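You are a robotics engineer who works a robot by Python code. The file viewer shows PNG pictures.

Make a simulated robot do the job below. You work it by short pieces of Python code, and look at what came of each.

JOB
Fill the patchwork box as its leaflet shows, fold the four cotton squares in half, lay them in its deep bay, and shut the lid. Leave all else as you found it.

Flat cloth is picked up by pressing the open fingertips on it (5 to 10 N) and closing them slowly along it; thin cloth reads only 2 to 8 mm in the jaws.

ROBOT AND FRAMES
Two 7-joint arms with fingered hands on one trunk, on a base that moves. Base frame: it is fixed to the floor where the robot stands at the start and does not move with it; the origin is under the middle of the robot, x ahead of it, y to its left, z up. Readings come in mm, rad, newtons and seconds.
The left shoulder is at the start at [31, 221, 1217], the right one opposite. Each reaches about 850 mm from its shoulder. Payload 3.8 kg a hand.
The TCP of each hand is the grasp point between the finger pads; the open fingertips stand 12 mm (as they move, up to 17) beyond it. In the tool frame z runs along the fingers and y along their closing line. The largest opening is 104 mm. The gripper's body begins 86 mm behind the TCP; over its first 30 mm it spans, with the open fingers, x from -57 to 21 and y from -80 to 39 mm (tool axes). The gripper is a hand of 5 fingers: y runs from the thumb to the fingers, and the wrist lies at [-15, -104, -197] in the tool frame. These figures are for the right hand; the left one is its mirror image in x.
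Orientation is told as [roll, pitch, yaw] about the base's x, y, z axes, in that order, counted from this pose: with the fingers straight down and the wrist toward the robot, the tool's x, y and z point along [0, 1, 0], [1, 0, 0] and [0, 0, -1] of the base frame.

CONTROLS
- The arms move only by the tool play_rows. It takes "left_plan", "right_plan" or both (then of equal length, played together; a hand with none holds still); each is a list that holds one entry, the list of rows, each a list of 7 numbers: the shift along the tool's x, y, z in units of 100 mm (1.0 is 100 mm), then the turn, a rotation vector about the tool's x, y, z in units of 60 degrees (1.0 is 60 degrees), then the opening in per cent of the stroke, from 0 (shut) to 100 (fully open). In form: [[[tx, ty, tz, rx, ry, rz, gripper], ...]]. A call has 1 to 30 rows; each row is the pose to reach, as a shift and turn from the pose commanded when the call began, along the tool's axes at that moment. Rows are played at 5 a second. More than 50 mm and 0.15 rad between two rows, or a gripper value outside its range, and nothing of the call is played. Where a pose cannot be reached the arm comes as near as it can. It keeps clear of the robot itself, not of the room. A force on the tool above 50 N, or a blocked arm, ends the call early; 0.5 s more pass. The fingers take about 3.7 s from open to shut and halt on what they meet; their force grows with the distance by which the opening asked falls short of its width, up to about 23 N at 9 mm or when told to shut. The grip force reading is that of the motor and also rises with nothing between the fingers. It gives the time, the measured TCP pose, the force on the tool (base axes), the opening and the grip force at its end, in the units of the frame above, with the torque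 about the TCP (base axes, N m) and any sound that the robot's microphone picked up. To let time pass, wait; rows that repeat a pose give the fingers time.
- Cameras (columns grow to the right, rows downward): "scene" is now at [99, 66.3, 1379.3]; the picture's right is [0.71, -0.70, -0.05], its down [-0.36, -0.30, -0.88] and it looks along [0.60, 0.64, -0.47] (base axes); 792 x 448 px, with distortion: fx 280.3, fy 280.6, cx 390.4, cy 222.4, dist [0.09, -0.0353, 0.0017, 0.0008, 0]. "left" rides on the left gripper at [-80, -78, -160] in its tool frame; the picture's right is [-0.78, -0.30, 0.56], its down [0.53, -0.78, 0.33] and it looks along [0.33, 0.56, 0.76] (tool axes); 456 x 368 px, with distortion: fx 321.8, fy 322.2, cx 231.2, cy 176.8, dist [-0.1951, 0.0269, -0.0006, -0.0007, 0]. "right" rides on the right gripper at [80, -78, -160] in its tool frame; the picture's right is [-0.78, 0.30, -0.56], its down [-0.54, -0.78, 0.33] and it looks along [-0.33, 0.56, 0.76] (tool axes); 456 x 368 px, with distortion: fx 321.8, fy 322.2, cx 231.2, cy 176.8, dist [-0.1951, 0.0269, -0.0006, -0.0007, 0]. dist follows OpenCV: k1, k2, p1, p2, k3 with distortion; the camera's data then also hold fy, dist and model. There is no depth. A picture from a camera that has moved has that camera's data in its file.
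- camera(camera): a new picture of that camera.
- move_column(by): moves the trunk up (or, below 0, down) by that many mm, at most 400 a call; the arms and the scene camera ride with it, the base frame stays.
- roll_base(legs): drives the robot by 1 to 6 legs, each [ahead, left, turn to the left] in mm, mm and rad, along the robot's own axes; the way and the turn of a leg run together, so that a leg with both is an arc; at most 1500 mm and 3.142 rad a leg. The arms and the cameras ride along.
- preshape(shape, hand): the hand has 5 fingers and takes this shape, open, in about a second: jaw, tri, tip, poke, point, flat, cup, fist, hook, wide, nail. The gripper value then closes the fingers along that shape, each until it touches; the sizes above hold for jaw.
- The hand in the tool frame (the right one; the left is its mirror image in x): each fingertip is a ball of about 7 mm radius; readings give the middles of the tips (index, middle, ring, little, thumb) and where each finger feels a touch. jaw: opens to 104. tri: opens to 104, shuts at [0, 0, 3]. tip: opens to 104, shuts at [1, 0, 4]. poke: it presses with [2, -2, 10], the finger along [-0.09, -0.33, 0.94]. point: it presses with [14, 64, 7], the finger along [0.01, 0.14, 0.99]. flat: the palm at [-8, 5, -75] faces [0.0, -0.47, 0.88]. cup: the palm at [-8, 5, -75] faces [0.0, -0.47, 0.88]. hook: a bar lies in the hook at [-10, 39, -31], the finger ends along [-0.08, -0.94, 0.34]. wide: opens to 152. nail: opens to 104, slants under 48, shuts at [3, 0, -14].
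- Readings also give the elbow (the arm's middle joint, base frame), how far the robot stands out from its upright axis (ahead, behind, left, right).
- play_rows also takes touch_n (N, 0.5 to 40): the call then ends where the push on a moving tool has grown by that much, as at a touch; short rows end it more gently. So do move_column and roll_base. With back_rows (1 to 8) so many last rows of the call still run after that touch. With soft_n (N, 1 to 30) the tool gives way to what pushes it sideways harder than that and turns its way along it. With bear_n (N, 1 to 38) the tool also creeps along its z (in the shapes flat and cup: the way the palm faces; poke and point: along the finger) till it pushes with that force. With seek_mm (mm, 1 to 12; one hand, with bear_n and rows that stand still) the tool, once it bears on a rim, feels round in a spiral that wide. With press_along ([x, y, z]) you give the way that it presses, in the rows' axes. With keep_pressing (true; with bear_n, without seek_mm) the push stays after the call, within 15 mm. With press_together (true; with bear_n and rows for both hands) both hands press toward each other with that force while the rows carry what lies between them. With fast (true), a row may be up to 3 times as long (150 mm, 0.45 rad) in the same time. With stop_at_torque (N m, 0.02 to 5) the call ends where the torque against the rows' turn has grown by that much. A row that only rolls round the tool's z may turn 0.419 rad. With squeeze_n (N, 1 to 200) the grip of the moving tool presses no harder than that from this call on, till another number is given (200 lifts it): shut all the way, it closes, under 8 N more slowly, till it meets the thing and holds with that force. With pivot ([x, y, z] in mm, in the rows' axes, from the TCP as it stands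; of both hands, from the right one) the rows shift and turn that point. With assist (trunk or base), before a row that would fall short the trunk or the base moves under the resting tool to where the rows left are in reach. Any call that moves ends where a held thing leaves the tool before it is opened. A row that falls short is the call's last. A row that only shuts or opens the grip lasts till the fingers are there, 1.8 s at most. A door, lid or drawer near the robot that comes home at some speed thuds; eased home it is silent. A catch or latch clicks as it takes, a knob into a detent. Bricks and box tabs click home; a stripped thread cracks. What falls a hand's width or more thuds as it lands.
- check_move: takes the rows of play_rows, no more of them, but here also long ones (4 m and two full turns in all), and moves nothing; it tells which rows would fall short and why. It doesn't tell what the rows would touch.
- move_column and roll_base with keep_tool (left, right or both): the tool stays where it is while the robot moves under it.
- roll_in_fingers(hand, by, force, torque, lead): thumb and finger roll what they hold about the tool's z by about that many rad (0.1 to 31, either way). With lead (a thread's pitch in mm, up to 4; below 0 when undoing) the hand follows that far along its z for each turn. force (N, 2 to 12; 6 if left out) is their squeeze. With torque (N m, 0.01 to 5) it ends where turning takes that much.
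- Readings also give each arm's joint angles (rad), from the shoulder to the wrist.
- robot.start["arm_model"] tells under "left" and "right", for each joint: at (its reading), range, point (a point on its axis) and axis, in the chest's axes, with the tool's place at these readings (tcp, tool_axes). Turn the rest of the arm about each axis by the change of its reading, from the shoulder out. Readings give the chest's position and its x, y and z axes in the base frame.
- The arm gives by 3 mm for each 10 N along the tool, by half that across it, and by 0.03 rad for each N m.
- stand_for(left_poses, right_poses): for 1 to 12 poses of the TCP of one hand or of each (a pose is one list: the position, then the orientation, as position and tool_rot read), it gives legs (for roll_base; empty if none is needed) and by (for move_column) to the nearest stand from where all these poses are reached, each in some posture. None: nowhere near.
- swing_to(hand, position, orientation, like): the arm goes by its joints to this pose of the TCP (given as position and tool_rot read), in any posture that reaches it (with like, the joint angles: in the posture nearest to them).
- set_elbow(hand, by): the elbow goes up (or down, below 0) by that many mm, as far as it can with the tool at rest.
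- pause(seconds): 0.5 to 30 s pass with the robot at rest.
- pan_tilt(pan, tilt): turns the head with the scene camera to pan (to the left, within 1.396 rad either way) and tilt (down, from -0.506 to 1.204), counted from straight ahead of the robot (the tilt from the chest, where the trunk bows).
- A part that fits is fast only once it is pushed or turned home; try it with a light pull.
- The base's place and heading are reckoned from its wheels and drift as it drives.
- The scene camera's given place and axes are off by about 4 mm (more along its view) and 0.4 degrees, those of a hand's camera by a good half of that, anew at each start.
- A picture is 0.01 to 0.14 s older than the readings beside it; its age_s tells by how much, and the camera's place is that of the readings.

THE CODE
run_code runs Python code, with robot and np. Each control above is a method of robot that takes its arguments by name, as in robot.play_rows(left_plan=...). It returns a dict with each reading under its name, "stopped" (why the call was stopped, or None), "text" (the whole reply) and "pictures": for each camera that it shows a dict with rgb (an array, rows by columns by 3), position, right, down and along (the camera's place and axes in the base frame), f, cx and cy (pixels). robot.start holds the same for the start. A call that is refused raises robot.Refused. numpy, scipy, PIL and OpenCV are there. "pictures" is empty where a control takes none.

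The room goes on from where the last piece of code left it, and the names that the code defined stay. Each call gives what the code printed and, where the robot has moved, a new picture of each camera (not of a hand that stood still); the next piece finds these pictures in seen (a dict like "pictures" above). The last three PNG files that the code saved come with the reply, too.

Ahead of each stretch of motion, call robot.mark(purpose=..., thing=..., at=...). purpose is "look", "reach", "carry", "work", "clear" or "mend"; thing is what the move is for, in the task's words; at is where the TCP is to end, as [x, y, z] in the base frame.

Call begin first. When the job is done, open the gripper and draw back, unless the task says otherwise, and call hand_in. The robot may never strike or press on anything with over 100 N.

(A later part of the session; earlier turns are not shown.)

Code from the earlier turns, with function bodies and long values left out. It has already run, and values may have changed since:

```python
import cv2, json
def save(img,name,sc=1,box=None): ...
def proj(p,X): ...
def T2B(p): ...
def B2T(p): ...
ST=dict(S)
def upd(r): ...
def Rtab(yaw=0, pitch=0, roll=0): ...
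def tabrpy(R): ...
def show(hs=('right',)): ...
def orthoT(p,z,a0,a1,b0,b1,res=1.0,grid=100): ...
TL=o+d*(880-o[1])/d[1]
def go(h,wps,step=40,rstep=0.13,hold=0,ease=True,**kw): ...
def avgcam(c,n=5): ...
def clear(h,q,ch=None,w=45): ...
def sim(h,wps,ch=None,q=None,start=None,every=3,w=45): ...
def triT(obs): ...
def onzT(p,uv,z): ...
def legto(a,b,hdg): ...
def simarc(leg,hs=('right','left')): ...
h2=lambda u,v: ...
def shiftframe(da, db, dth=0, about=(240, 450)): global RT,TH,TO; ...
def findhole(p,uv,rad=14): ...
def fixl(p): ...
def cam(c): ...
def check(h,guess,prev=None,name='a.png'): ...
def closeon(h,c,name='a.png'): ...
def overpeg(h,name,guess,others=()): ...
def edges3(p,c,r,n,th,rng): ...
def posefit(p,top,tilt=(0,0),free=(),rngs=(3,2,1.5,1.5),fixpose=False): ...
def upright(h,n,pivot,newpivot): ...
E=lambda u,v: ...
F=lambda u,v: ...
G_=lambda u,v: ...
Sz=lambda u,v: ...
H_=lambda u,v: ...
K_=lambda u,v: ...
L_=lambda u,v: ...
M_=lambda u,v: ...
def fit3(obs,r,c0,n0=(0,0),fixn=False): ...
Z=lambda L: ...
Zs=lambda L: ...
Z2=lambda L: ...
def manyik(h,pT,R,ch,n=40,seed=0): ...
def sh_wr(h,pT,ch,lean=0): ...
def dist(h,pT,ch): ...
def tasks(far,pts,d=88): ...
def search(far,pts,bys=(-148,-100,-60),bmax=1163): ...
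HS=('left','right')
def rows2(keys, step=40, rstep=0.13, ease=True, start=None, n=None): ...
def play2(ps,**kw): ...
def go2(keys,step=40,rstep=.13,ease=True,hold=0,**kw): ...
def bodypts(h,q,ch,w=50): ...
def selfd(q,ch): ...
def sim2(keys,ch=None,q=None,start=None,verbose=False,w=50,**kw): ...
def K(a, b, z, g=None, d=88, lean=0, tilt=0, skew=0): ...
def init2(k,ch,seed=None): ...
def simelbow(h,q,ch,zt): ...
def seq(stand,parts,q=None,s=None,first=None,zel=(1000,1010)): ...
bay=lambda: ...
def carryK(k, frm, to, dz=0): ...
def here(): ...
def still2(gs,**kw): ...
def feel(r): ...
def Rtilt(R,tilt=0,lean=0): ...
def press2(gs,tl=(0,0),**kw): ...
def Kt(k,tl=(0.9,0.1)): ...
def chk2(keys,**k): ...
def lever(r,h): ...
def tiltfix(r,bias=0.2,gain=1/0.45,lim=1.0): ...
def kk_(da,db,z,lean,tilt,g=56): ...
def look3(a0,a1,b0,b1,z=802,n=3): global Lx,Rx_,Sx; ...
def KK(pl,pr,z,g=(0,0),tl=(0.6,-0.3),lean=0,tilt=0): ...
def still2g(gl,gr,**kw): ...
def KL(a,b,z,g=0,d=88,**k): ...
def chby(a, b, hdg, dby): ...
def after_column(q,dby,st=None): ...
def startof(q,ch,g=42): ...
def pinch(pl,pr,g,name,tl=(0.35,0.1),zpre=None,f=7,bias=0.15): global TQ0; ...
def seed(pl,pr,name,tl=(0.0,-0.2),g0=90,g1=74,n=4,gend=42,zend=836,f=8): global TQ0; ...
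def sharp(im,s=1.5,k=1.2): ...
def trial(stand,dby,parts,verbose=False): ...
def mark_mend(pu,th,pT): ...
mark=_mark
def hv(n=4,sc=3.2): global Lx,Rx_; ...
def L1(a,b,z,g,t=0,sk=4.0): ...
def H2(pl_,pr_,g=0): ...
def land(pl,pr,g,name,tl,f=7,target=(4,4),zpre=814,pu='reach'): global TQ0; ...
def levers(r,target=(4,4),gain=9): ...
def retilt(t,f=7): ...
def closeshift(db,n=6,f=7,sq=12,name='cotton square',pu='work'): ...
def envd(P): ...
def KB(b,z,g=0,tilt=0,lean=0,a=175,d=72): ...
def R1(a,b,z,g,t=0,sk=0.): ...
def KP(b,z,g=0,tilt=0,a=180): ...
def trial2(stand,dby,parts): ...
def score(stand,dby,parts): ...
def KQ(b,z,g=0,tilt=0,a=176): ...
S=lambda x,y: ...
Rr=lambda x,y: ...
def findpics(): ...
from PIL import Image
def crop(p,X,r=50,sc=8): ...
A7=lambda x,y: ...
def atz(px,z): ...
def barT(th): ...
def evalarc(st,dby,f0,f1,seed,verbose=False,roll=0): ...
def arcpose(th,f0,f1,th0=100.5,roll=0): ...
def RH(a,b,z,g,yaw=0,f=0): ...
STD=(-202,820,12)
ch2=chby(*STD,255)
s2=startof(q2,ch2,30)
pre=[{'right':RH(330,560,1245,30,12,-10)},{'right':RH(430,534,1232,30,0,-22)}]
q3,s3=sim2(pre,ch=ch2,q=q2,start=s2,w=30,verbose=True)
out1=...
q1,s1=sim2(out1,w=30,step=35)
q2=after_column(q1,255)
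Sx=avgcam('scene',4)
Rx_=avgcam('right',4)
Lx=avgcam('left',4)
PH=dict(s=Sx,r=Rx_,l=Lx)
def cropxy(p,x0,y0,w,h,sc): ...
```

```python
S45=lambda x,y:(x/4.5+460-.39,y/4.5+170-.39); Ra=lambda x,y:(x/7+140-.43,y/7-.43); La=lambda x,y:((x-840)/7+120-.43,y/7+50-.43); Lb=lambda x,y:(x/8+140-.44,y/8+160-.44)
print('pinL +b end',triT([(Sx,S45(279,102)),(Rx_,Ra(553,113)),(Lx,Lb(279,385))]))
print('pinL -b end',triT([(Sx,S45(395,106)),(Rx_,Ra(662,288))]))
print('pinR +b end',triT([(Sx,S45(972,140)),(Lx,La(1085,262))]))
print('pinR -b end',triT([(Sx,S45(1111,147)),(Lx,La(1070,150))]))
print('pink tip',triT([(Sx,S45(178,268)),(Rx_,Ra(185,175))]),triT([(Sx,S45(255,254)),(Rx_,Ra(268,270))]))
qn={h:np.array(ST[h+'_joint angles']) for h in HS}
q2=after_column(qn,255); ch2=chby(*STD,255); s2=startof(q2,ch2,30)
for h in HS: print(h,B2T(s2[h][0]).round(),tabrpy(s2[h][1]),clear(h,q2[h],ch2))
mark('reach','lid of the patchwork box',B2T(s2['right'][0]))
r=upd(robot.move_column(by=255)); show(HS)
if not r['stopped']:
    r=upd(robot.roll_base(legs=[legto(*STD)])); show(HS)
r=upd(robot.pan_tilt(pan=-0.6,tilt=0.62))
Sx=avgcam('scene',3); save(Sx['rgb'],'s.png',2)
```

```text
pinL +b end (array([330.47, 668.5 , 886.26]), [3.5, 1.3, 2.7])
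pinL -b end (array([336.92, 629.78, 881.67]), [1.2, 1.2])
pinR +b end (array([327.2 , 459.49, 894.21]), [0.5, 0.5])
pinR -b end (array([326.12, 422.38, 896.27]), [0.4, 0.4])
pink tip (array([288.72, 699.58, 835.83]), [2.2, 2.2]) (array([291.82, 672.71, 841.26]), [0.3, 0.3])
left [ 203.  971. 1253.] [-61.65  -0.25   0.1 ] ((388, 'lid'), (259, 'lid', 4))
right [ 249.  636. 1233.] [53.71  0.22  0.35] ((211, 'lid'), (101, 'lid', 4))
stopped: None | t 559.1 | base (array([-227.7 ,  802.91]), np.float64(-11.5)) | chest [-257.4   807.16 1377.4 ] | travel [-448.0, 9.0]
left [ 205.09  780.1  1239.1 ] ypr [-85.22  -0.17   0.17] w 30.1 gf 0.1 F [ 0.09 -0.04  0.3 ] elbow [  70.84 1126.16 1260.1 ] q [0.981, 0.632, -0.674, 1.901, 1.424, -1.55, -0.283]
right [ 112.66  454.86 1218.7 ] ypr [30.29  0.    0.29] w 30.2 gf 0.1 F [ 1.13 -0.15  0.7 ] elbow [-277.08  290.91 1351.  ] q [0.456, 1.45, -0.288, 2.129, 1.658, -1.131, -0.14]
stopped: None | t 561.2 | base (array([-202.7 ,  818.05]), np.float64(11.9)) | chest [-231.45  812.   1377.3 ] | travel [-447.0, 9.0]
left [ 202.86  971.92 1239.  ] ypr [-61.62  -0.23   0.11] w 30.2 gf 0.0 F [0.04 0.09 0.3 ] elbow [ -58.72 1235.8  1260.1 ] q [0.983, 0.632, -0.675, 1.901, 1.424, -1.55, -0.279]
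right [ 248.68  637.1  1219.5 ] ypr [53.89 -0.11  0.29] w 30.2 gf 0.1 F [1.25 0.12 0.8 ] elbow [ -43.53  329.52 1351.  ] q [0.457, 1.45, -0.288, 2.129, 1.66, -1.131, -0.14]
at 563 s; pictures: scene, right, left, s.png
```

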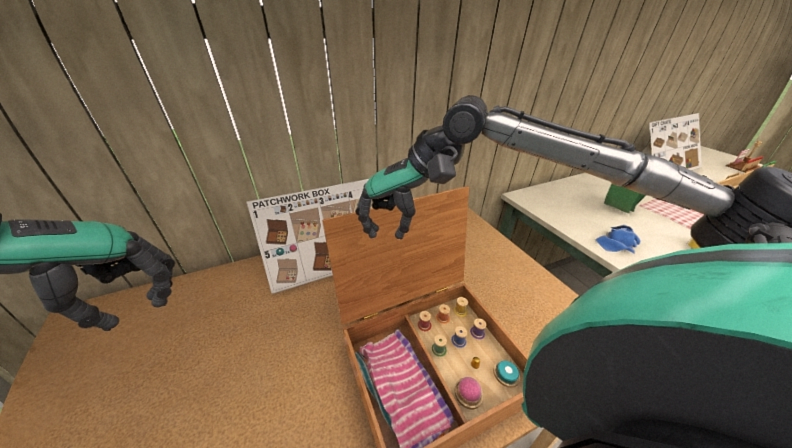

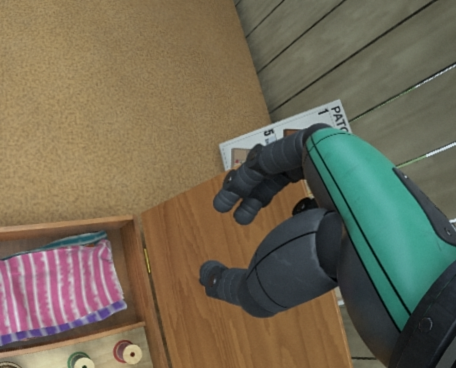

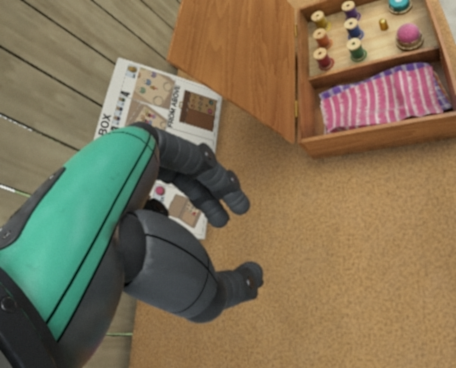

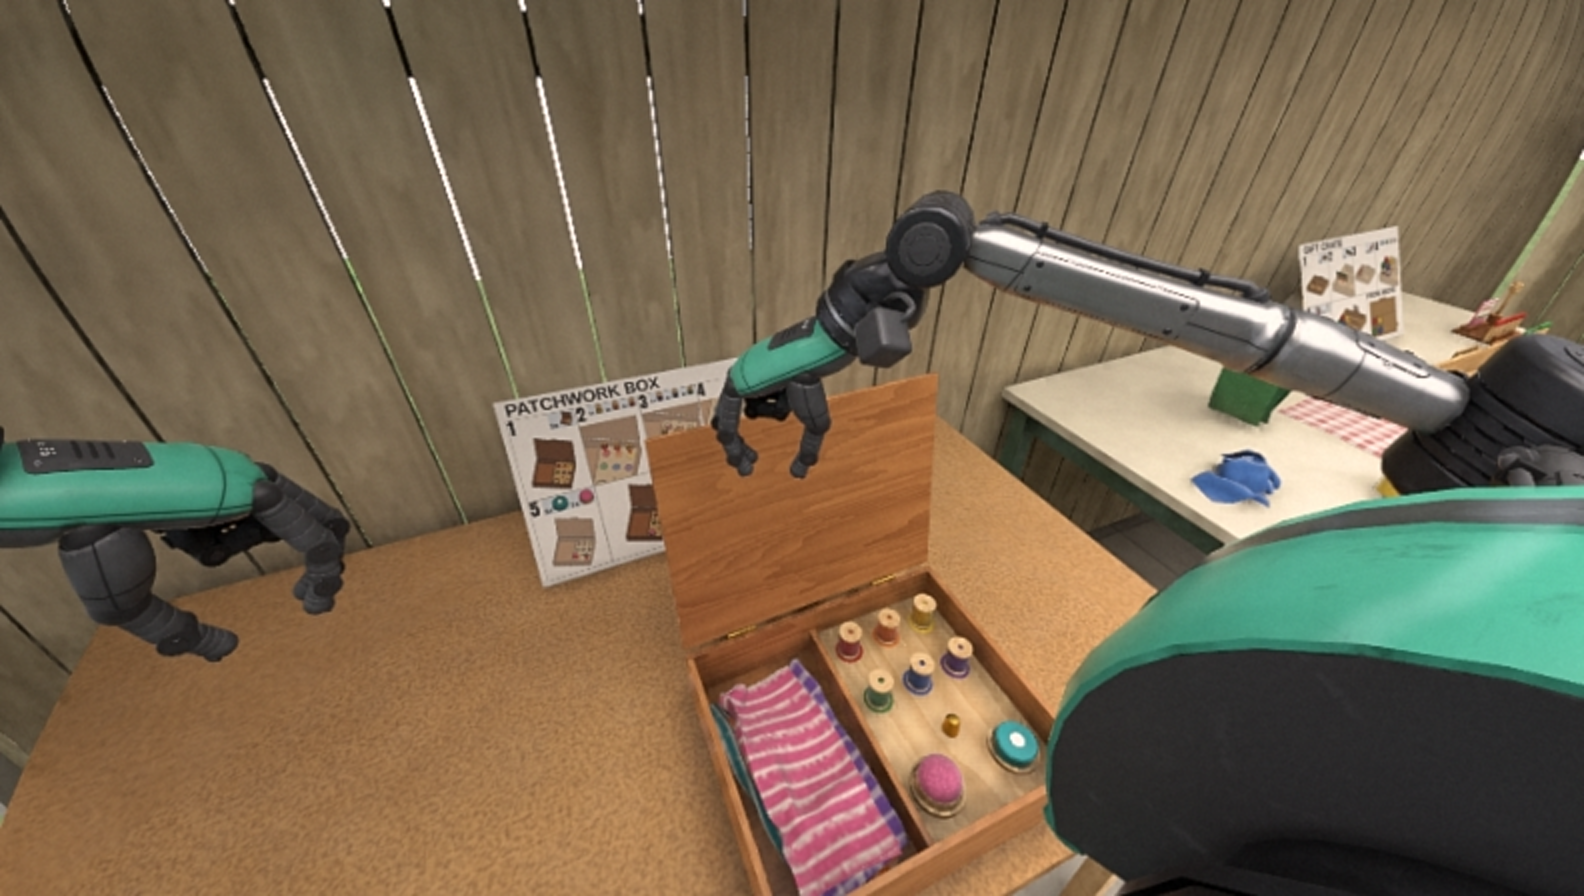

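```python
Sx=avgcam('scene',5); Rx_=avgcam('right',5); Lx=avgcam('left',5)
PL0=dict(s=Sx,r=Rx_,l=Lx)
save(cropxy(Sx,310,175,180,170,8),'a.png')
save(cropxy(Lx,150,0,306,170,5),'b.png')
save(cropxy(Rx_,110,160,260,208,5),'c.png')
```

```text
at 563 s; pictures: a.png, b.png, c.png
```

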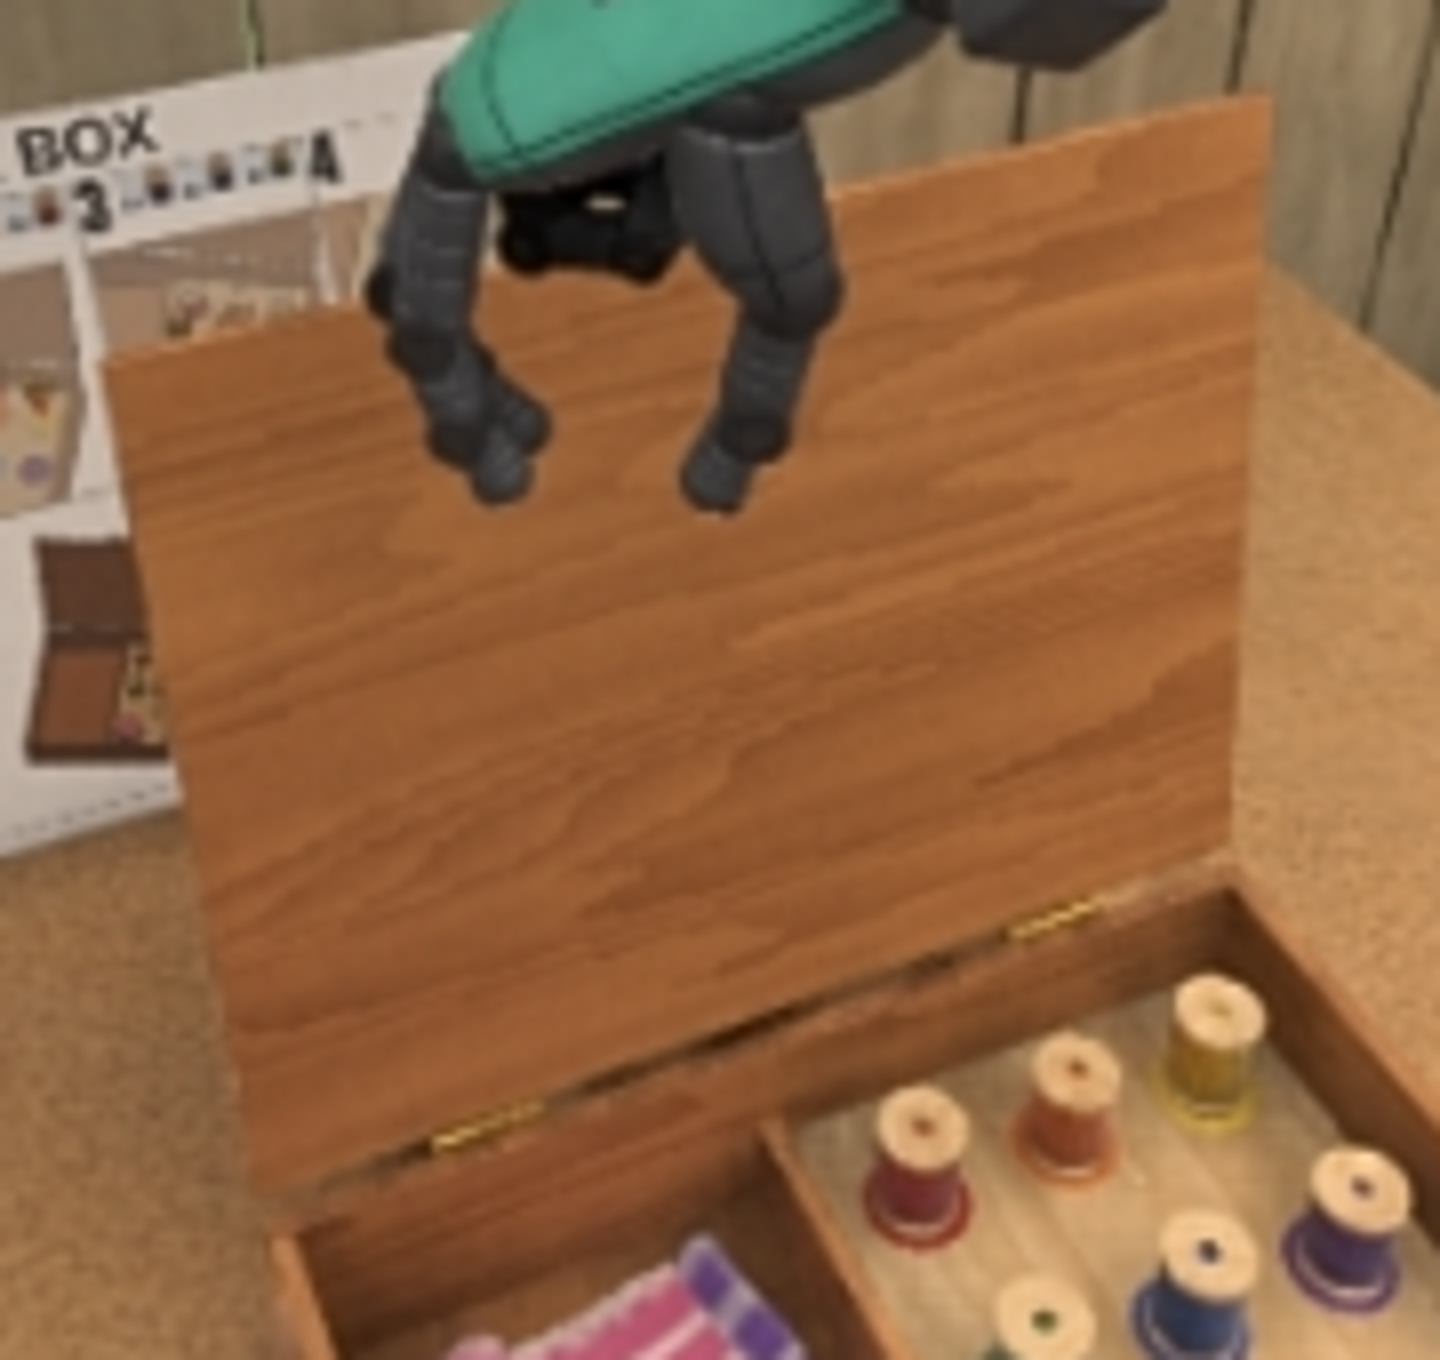

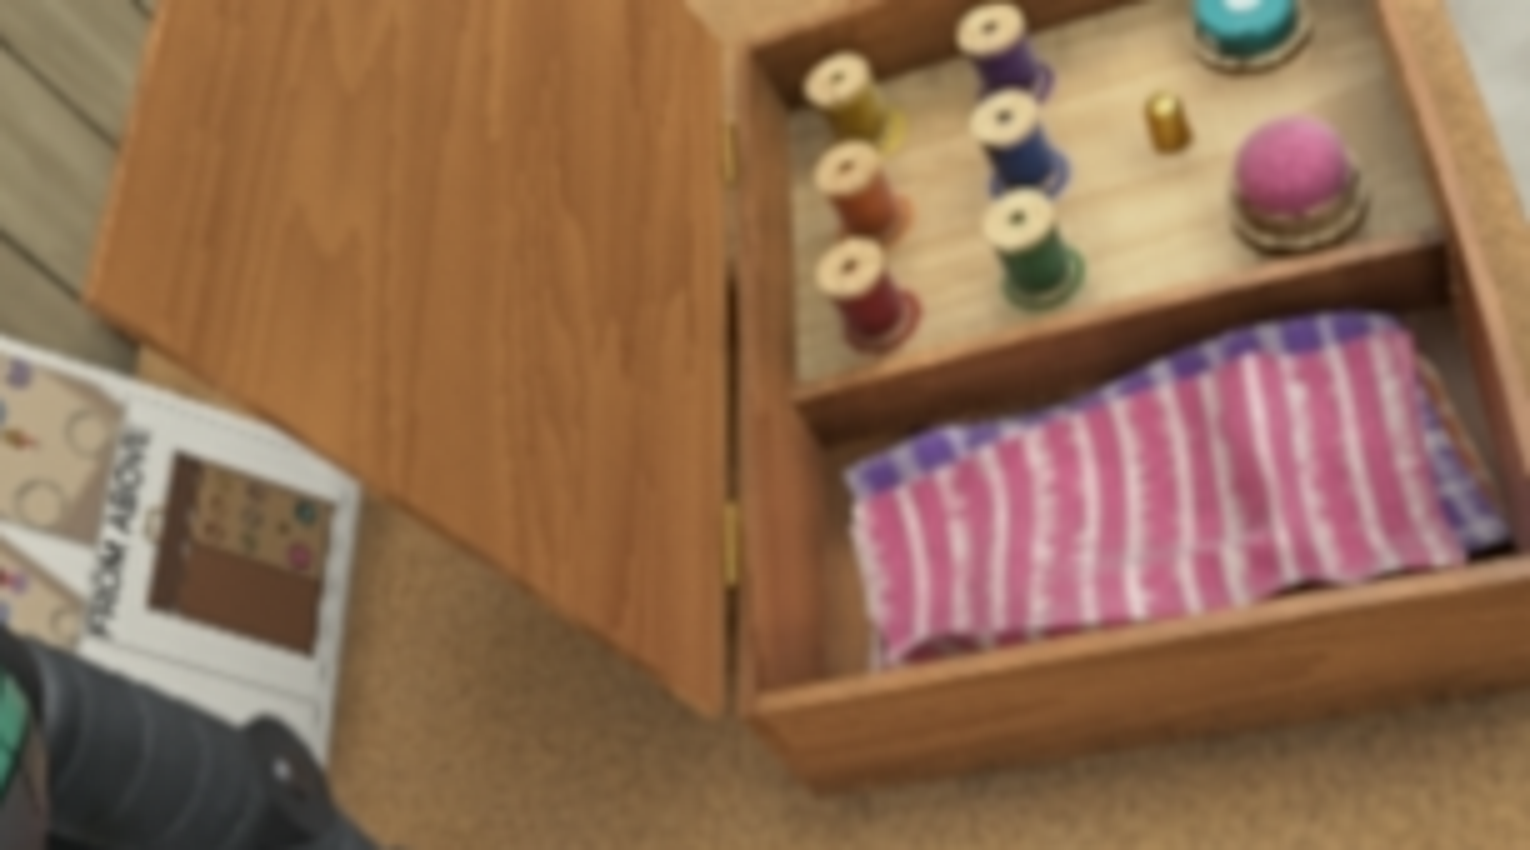

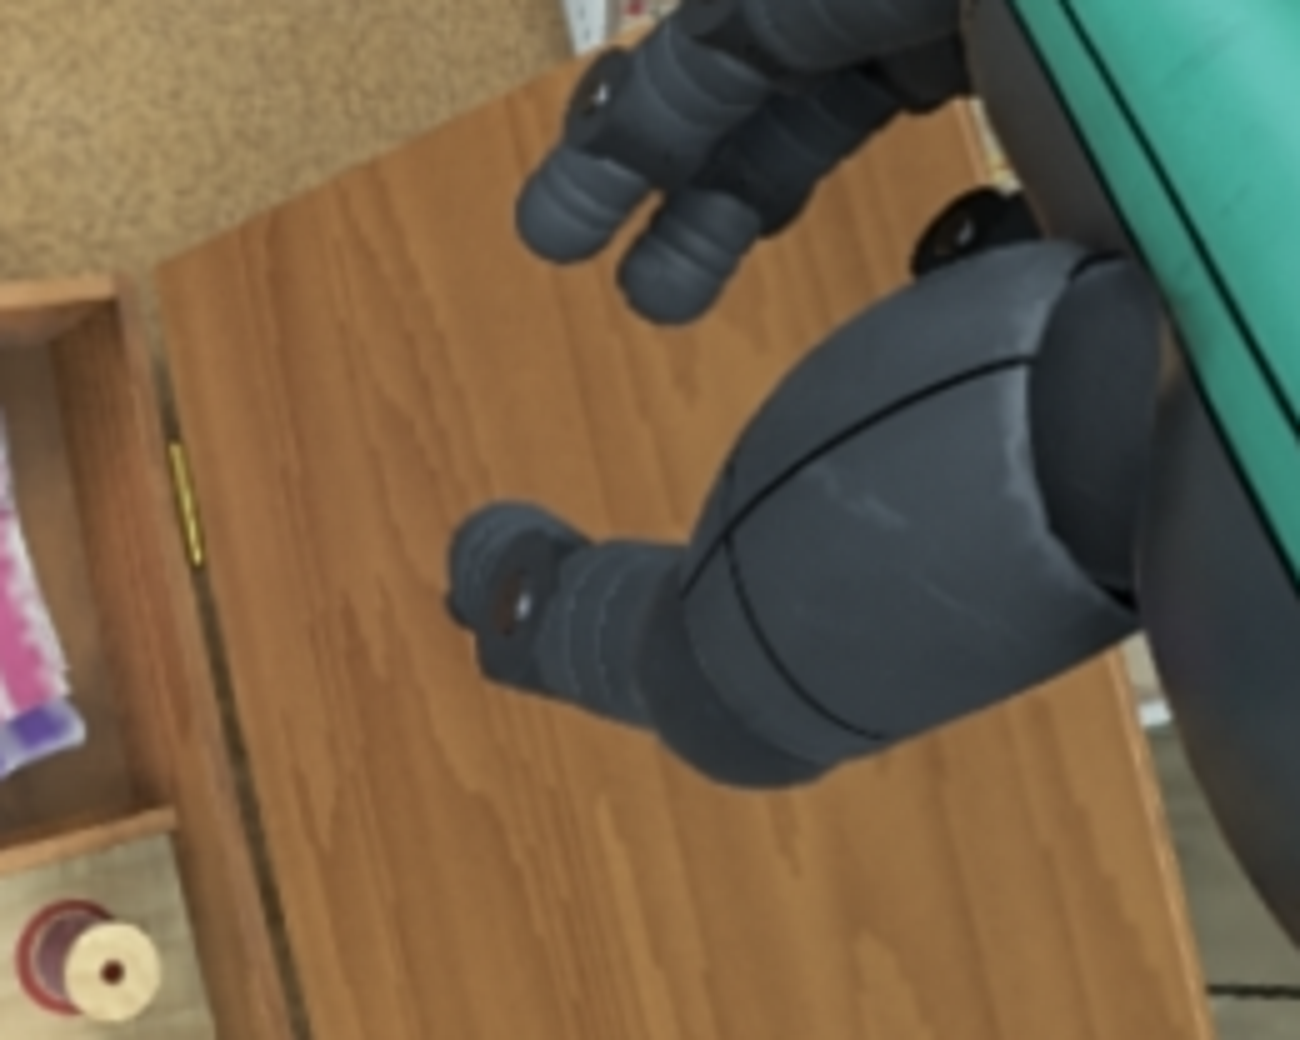

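```python
Sa=lambda x,y:(x/8+310-.44,y/8+175-.44); Lb=lambda x,y:(x/5+150-.4,y/5-.4); Rc=lambda x,y:(x/5+110-.4,y/5+160-.4)
print('pinL+',triT([(Sx,Sa(431,1146)),(Lx,Lb(731,586)),(Rx_,Rc(175,443))]))
print('pinL-',triT([(Sx,Sa(546,1107)),(Lx,Lb(731,503)),(Rx_,Rc(199,565))]))
print('pinR+',triT([(Sx,Sa(1008,937)),(Lx,Lb(730,178))]))
print('pinR-',triT([(Sx,Sa(1100,905)),(Lx,Lb(730,122))]))
print('lid BL',triT([(Sx,Sa(252,1200)),(Lx,Lb(722,718)),(Rx_,Rc(153,267))]))
print('lid BR',triT([(Sx,Sa(1230,845)),(Lx,Lb(722,42))]))
TL=triT([(Sx,Sa(105,358)),(Lx,Lb(88,297))]); print('lid TL',TL)
print('lid TR',onzT(Sx,Sa(1273,93),TL[0][2]))
print('top edge in right',onzT(Rx_,Rc(1115,680),TL[0][2]),onzT(Rx_,Rc(1205,1030),TL[0][2]),onzT(Rx_,Rc(962,110),TL[0][2]))
print('red spool',triT([(Sx,Sa(922,1127)),(Lx,Lb(852,265)),(Rx_,Rc(112,972))]))
pre=[RH(320,565,1250,30,18,-8),RH(385,538,1250,30,2,-20)]
q=sim('right',pre,every=1,w=30)
```

```text
Traceback (most recent call last):
  File "code284", line 2, in <module>
    print('pinL+',triT([(Sx,Sa(431,1146)),(Lx,Lb(731,586)),(Rx_,Rc(175,443))]))
                  ~~~~^^^^^^^^^^^^^^^^^^^^^^^^^^^^^^^^^^^^^^^^^^^^^^^^^^^^^^^^
  File "code21", line 3, in triT
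    X,e=tri(obs); return B2T(X),e
        ~~~^^^^^
  File "code2", line 17, in tri
    A=np.zeros((3,3));b=np.zeros(3);rs=[ray(p,uv) for p,uv in obs]
                                        ~~~^^^^^^
  File "code2", line 10, in ray
    d=Rc(p)@np.array([n[0],n[1],1.]); return np.array(p['position'],float),d/np.linalg.norm(d)
      ~~^^^
TypeError: <lambda>() missing 1 required positional argument: 'y'
at 563 s; pictures: none, as the robot has not moved
```

```python
Rcc=Rc
def Rc(p): return np.array([p['right'],p['down'],p['along']],float).T
import types
mine={'S','Rr','Ra','La','Lb','Sa','crop','A7','C','H0','good','res','seeds','RH','HB','barT','STD','S45','PH','up','w1','w2','pre','out1','DEP','atz','pics','qR','qL','qn','q1','q2','q3','s1','s2','s3','ch','ch2','F0','t0','st','o','a','b','c','d','k','v','h','w','f','x','y','px','ang','hd','dby','f0','f1','nm'}
import dis
for n_,fn in list(globals().items()):
    if isinstance(fn,types.FunctionType) and fn.__code__.co_filename.startswith('code'):
        g_={i.argval for i in dis.get_instructions(fn) if i.opname=='LOAD_GLOBAL'}&mine
        if g_: print(n_,g_)
print('pinL+',triT([(Sx,Sa(431,1146)),(Lx,Lb(731,586)),(Rx_,Rcc(175,443))]))
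print('pinL-',triT([(Sx,Sa(546,1107)),(Lx,Lb(731,503)),(Rx_,Rcc(199,565))]))
print('pinR+',triT([(Sx,Sa(1008,937)),(Lx,Lb(730,178))]))
print('pinR-',triT([(Sx,Sa(1100,905)),(Lx,Lb(730,122))]))
print('lid BL',triT([(Sx,Sa(252,1200)),(Lx,Lb(722,718)),(Rx_,Rcc(153,267))]))
print('lid BR',triT([(Sx,Sa(1230,845)),(Lx,Lb(722,42))]))
TL=triT([(Sx,Sa(105,358)),(Lx,Lb(88,297))]); print('lid TL',TL)
print('lid TR',onzT(Sx,Sa(1273,93),TL[0][2]))
print('top edge in right',onzT(Rx_,Rcc(1115,680),TL[0][2]),onzT(Rx_,Rcc(1205,1030),TL[0][2]),onzT(Rx_,Rcc(962,110),TL[0][2]))
print('red spool',triT([(Sx,Sa(922,1127)),(Lx,Lb(852,265)),(Rx_,Rcc(112,972))]))
pre=[RH(320,565,1250,30,18,-8),RH(385,538,1250,30,2,-20)]
q=sim('right',pre,every=1,w=30)
```

```text
barT {'HB'}
arcpose {'barT', 'DEP'}
pinL+ (array([320.53, 673.15, 903.55]), [3.7, 3.0, 6.2])
pinL- (array([321.15, 634.54, 903.39]), [2.7, 3.6, 5.7])
pinR+ (array([325.63, 462.45, 907.98]), [1.3, 1.3])
pinR- (array([327.37, 423.71, 905.79]), [1.0, 1.0])
lid BL (array([322.98, 729.87, 903.29]), [4.9, 2.4, 6.6])
lid BR (array([333.08, 365.  , 905.76]), [0.1, 0.1])
lid TL (array([ 373.88,  731.31, 1192.64]), [1.6, 1.6])
lid TR [ 382.18  366.16 1192.64]
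top edge in right [ 363.61  572.18 1192.64] [ 366.03  506.57 1192.64] [ 363.31  676.95 1192.64]
red spool (array([271.93, 522.5 , 897.16]), [2.0, 2.9, 4.8])
0 [ 253.  627. 1225.] e0 el [ -44.  329. 1353.] ((205, 'lid'), (96, 'lid', 4)) [0.47, 1.46, -0.29, 2.12, 1.64, -1.15, -0.08]
1 [ 264.  612. 1233.] e0 el [ -40.  331. 1350.] ((209, 'lid'), (88, 'lid', 4)) [0.52, 1.44, -0.29, 2.09, 1.58, -1.23, 0.03]
2 [ 277.  598. 1241.] e0 el [ -31.  336. 1340.] ((210, 'lid'), (80, 'lid', 4)) [0.59, 1.38, -0.31, 2.05, 1.5, -1.32, 0.13]
3 [ 292.  584. 1246.] e0 el [ -18.  344. 1329.] ((209, 'lid'), (72, 'lid', 4)) [0.67, 1.32, -0.34, 1.99, 1.41, -1.42, 0.22]
4 [ 309.  572. 1249.] e0 el [  -3.  354. 1321.] ((206, 'lid'), (64, 'lid', 1)) [0.75, 1.25, -0.39, 1.92, 1.32, -1.51, 0.3]
5 [ 327.  561. 1250.] e0 el [  16.  368. 1314.] ((200, 'lid'), (54, 'lid', 1)) [0.84, 1.17, -0.44, 1.83, 1.23, -1.6, 0.35]
6 [ 349.  551. 1250.] e0 el [  42.  389. 1311.] ((193, 'lid'), (46, 'lid', 1)) [0.96, 1.07, -0.51, 1.67, 1.15, -1.71, 0.36]
7 [ 373.  542. 1250.] e0 el [  68.  413. 1315.] ((188, 'lid'), (46, 'lid', 0)) [1.08, 0.96, -0.58, 1.48, 1.07, -1.79, 0.36]
8 [ 385.  538. 1250.] e0 el [  79.  425. 1319.] ((188, 'lid'), (47, 'lid', 0)) [1.14, 0.91, -0.61, 1.37, 1.03, -1.81, 0.35]
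at 563 s; pictures: none, as the robot has not moved
```

```python
def Rc(p): 
    M=np.array([p['right'],p['down'],p['along']],float).T
    u,_,vt=np.linalg.svd(M); return u@vt
print('R',onzT(Rx_,Rcc(175,443),891),onzT(Rx_,Rcc(199,565),891),onzT(Rx_,Rcc(112,972),877))
print('S',onzT(Sx,Sa(431,1146),891),onzT(Sx,Sa(546,1107),891),onzT(Sx,Sa(922,1127),877),onzT(Sx,Sa(1008,937),891))
print('L',onzT(Lx,Lb(731,586),891),onzT(Lx,Lb(731,503),891),onzT(Lx,Lb(852,265),877),onzT(Lx,Lb(730,178),891))
print('before R',onzT(PH['r'],Ra(553,113),891),onzT(PH['r'],Ra(662,288),891),onzT(PH['r'],(889/3.5,470/3.5),877))
mark('reach','handle of the lid',[385,538,1250])
r=go('right',pre,step=40)
show(('right',))
Sx=avgcam('scene',4); Rx_=avgcam('right',4); PL1=dict(s=Sx,r=Rx_)
save(Rx_['rgb'],'r.png',3)
```

```text
R [319.49 671.08 891.  ] [320.3  632.28 891.  ] [272.86 516.46 877.  ]
S [332.3  673.68 891.  ] [331.81 633.66 891.  ] [286.32 515.31 877.  ] [336.33 454.46 891.  ]
L [329.7  664.31 891.  ] [330.89 624.69 891.  ] [282.13 503.69 877.  ] [335.01 442.49 891.  ]
before R [324.32 663.58 891.  ] [322.33 623.86 891.  ] [277.46 510.65 877.  ]
stopped: None | t 565.1 | base (array([-202.7 ,  818.05]), np.float64(11.9)) | chest [-232.17  811.33 1377.2 ] | travel [-447.0, 9.0]
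right [ 384.6   538.34 1250.5 ] ypr [ 1.98 20.17  0.  ] w 30.2 gf 0.0 F [ 1.17 -0.06  0.7 ] elbow [  79.12  426.51 1320.1 ] q [1.143, 0.911, -0.609, 1.372, 1.028, -1.819, 0.349]
at 565 s; pictures: scene, right, r.png
```

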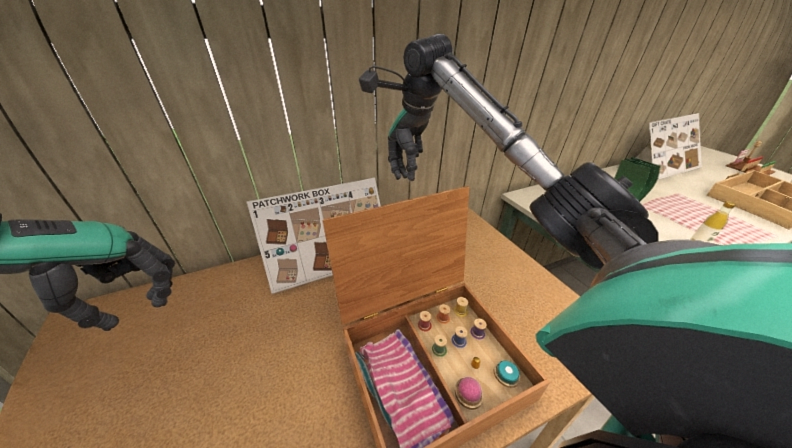

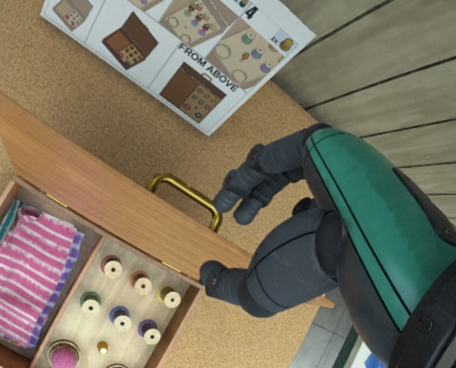

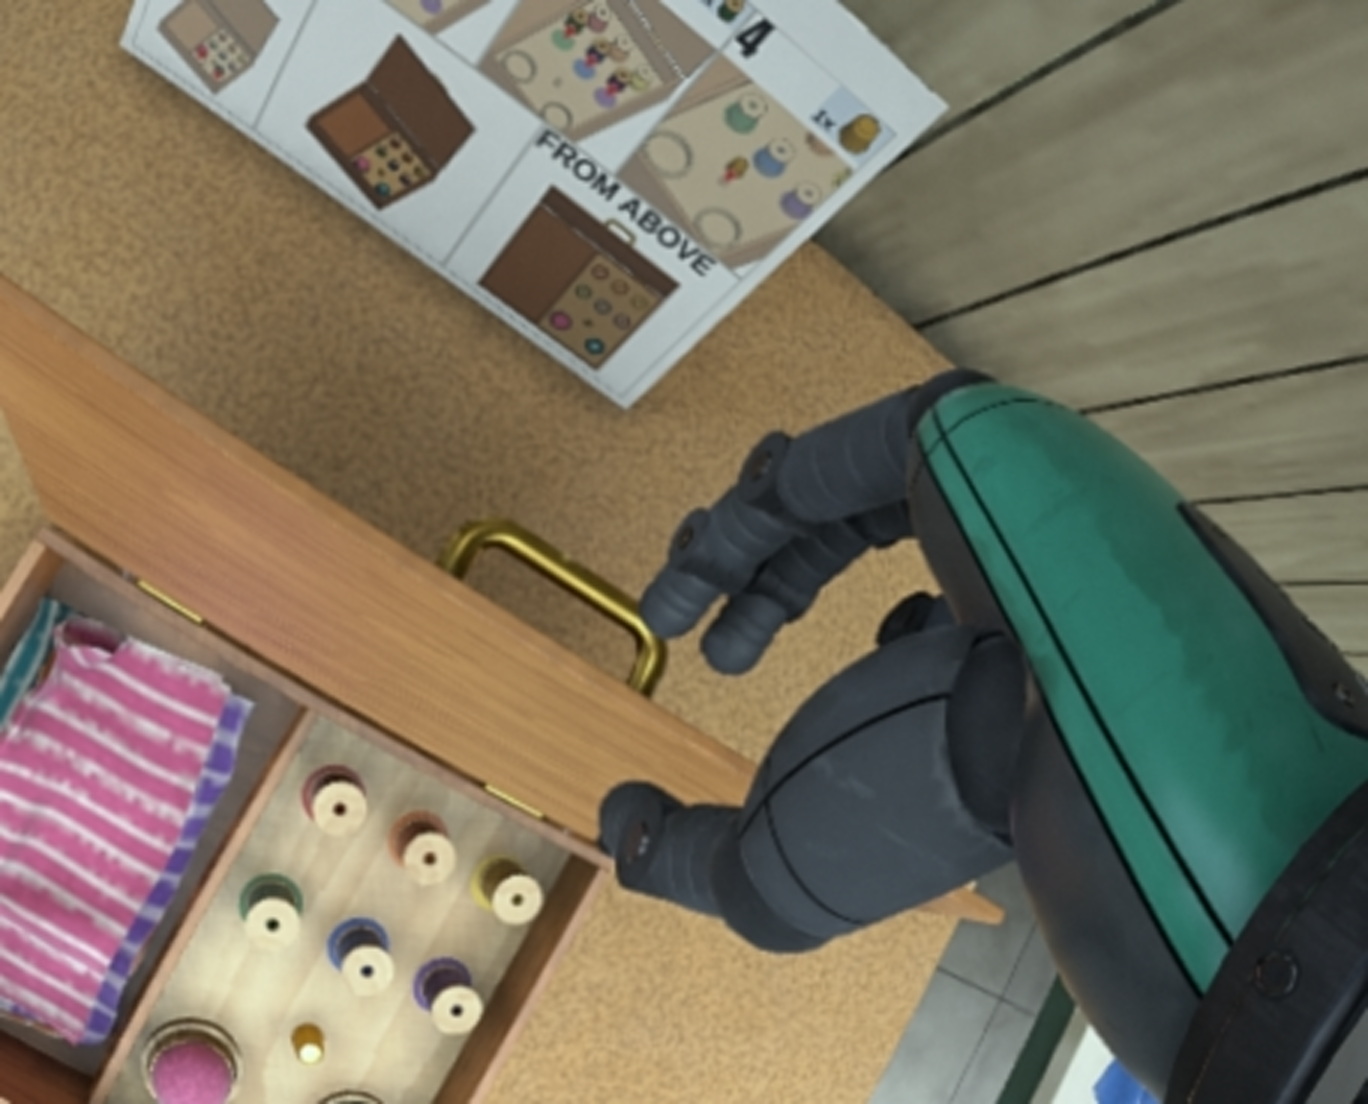

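```python
save(cropxy(Rx_,120,150,130,120,10),'a.png')
print(B2T(np.array(Rx_['position'])),B2T(np.array(PL0['r']['position'])))
save(orthoT(Rx_,1140,330,450,460,630,0.13,10),'o.png')
h3=lambda u,v:((u+.5)/3-.5,(v+.5)/3-.5)
print('pins',[onzT(Rx_,h3(*u),891) for u in [(139,582),(202,619),(487,788),(544,817)]])
print('pinL tri',triT([(PL0['r'],Rcc(175,443)),(Rx_,h3(139,582))]),triT([(PL0['r'],Rcc(199,565)),(Rx_,h3(202,619))]),triT([(PL0['r'],Rcc(112,972)),(Rx_,h3(339,809))]))
```

```text
[ 364.01  618.56 1428.1 ] [ 137.42  620.66 1380.5 ]
pins [array([325.55, 670.09, 891.  ]), array([327.63, 632.74, 891.  ]), array([330.8 , 452.78, 891.  ]), array([332.78, 414.33, 891.  ])]
pinL tri (array([324.56, 671.94, 877.34]), [0.5, 0.5]) (array([326.5 , 632.93, 874.42]), [0.3, 0.3]) (array([276.18, 513.39, 864.69]), [0.5, 0.5])
at 565 s; pictures: a.png, o.png
```

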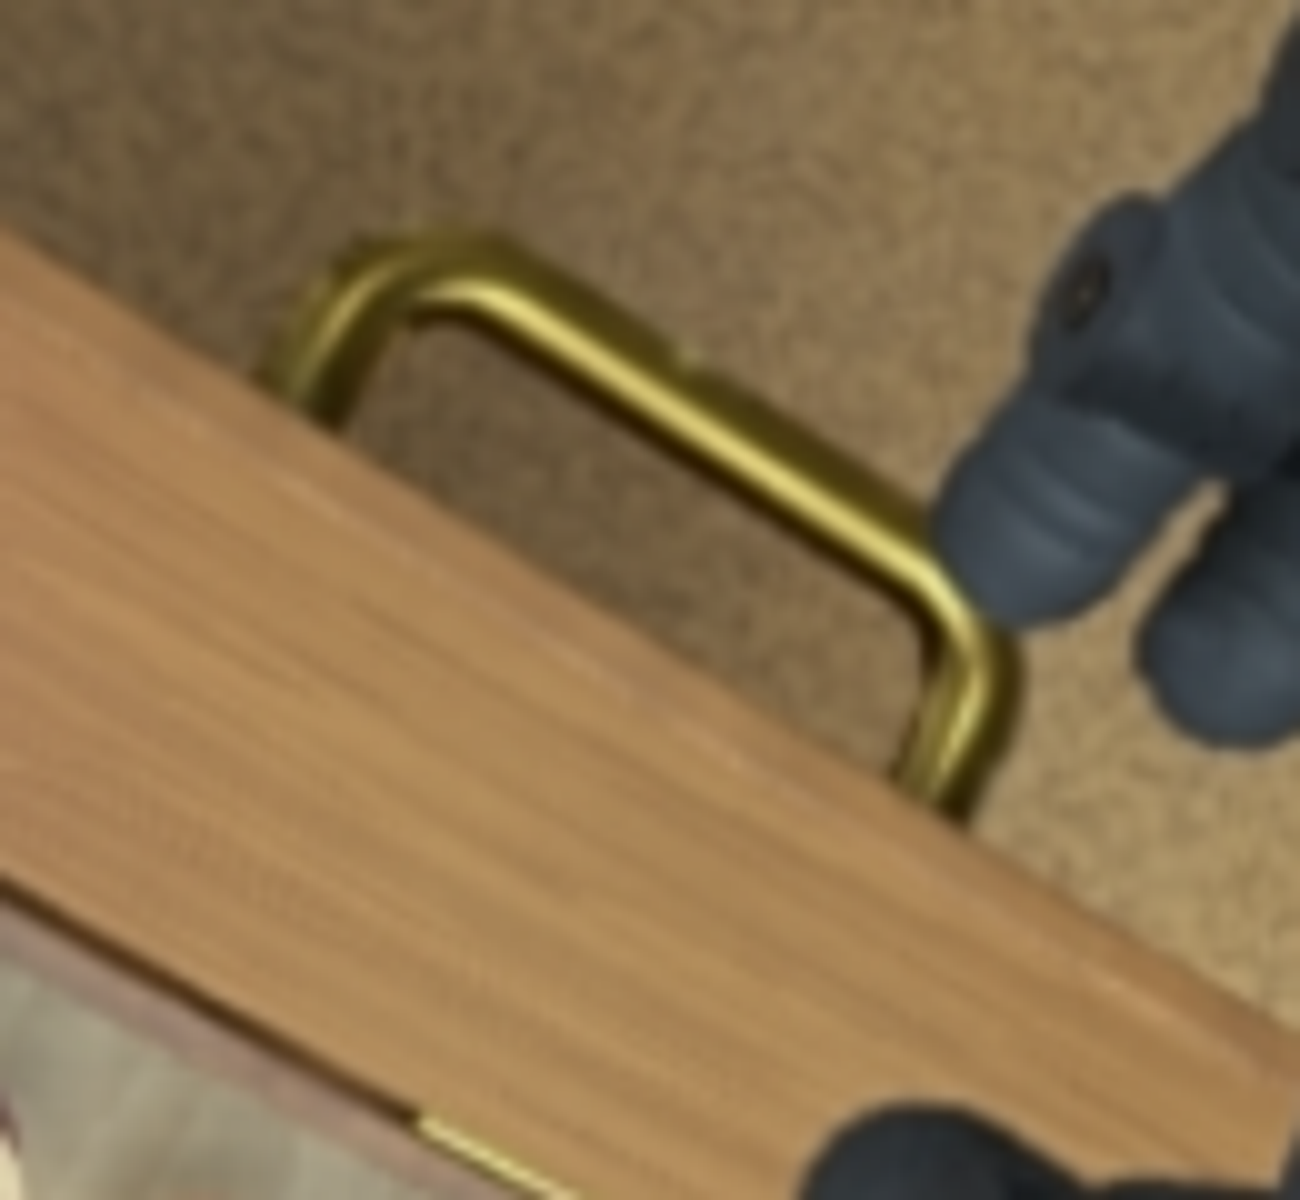

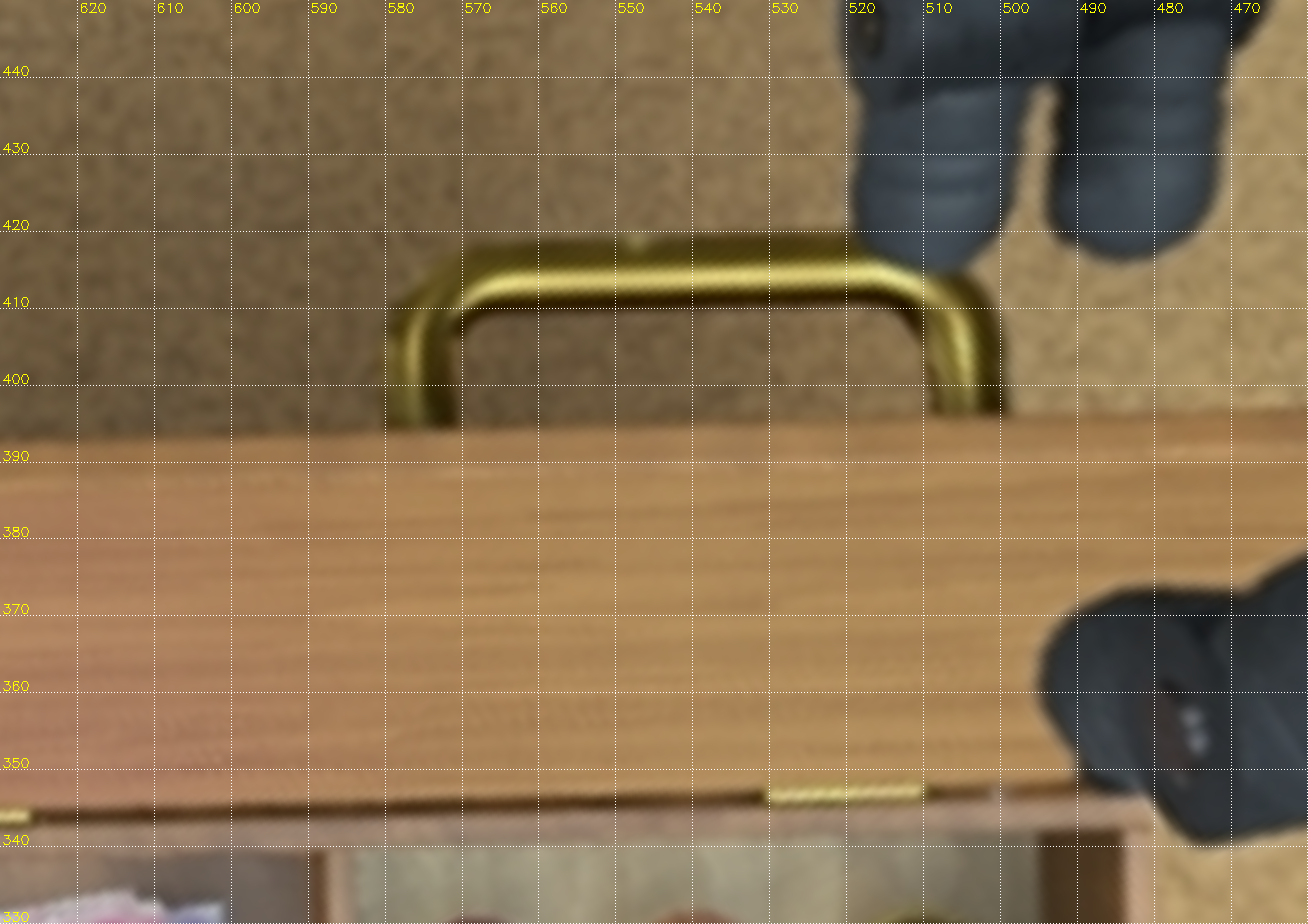

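```python
from PIL import ImageDraw
def toolview(p,pT,R,x=0,y0=-90,y1=70,z0=-110,z1=30,res=0.15):
    Y,Z=np.meshgrid(np.arange(y0,y1,res),np.arange(z0,z1,res))
    X=T2B(pT)+np.stack([np.full(Y.size,x),Y.ravel(),Z.ravel()],1)@R.T
    uv=proj(p,X).astype('f4').reshape(*Y.shape,2)
    im=Image.fromarray(cv2.remap(p['rgb'],uv[...,0],uv[...,1],cv2.INTER_CUBIC)); d=ImageDraw.Draw(im)
    for y in range(y0,y1,10): d.line([((y-y0)/res,0),((y-y0)/res,im.size[1])],fill=(255,255,255),width=1); d.text(((y-y0)/res+2,2),str(y),fill=(255,255,0))
    for z in range(z0,z1,10): d.line([(0,(z-z0)/res),(im.size[0],(z-z0)/res)],fill=(255,255,255),width=1); d.text((2,(z-z0)/res+2),str(z),fill=(255,255,0))
    return np.array(im)
save(toolview(PL0['s'],[248.68,637.1,1219.5],Rtab(53.89,-0.11,0.29)),'a.png')
print(ST['right_fingertips'],ST['right_gripper_width'])
```

```text
[[9.1, 22.2, 4.0], [-8.4, 23.0, 3.4], [-24.9, -7.0, -54.5], [-35.8, -8.4, -62.5], [0.1, -22.6, 2.8]] 30.2
at 565 s; pictures: a.png
```

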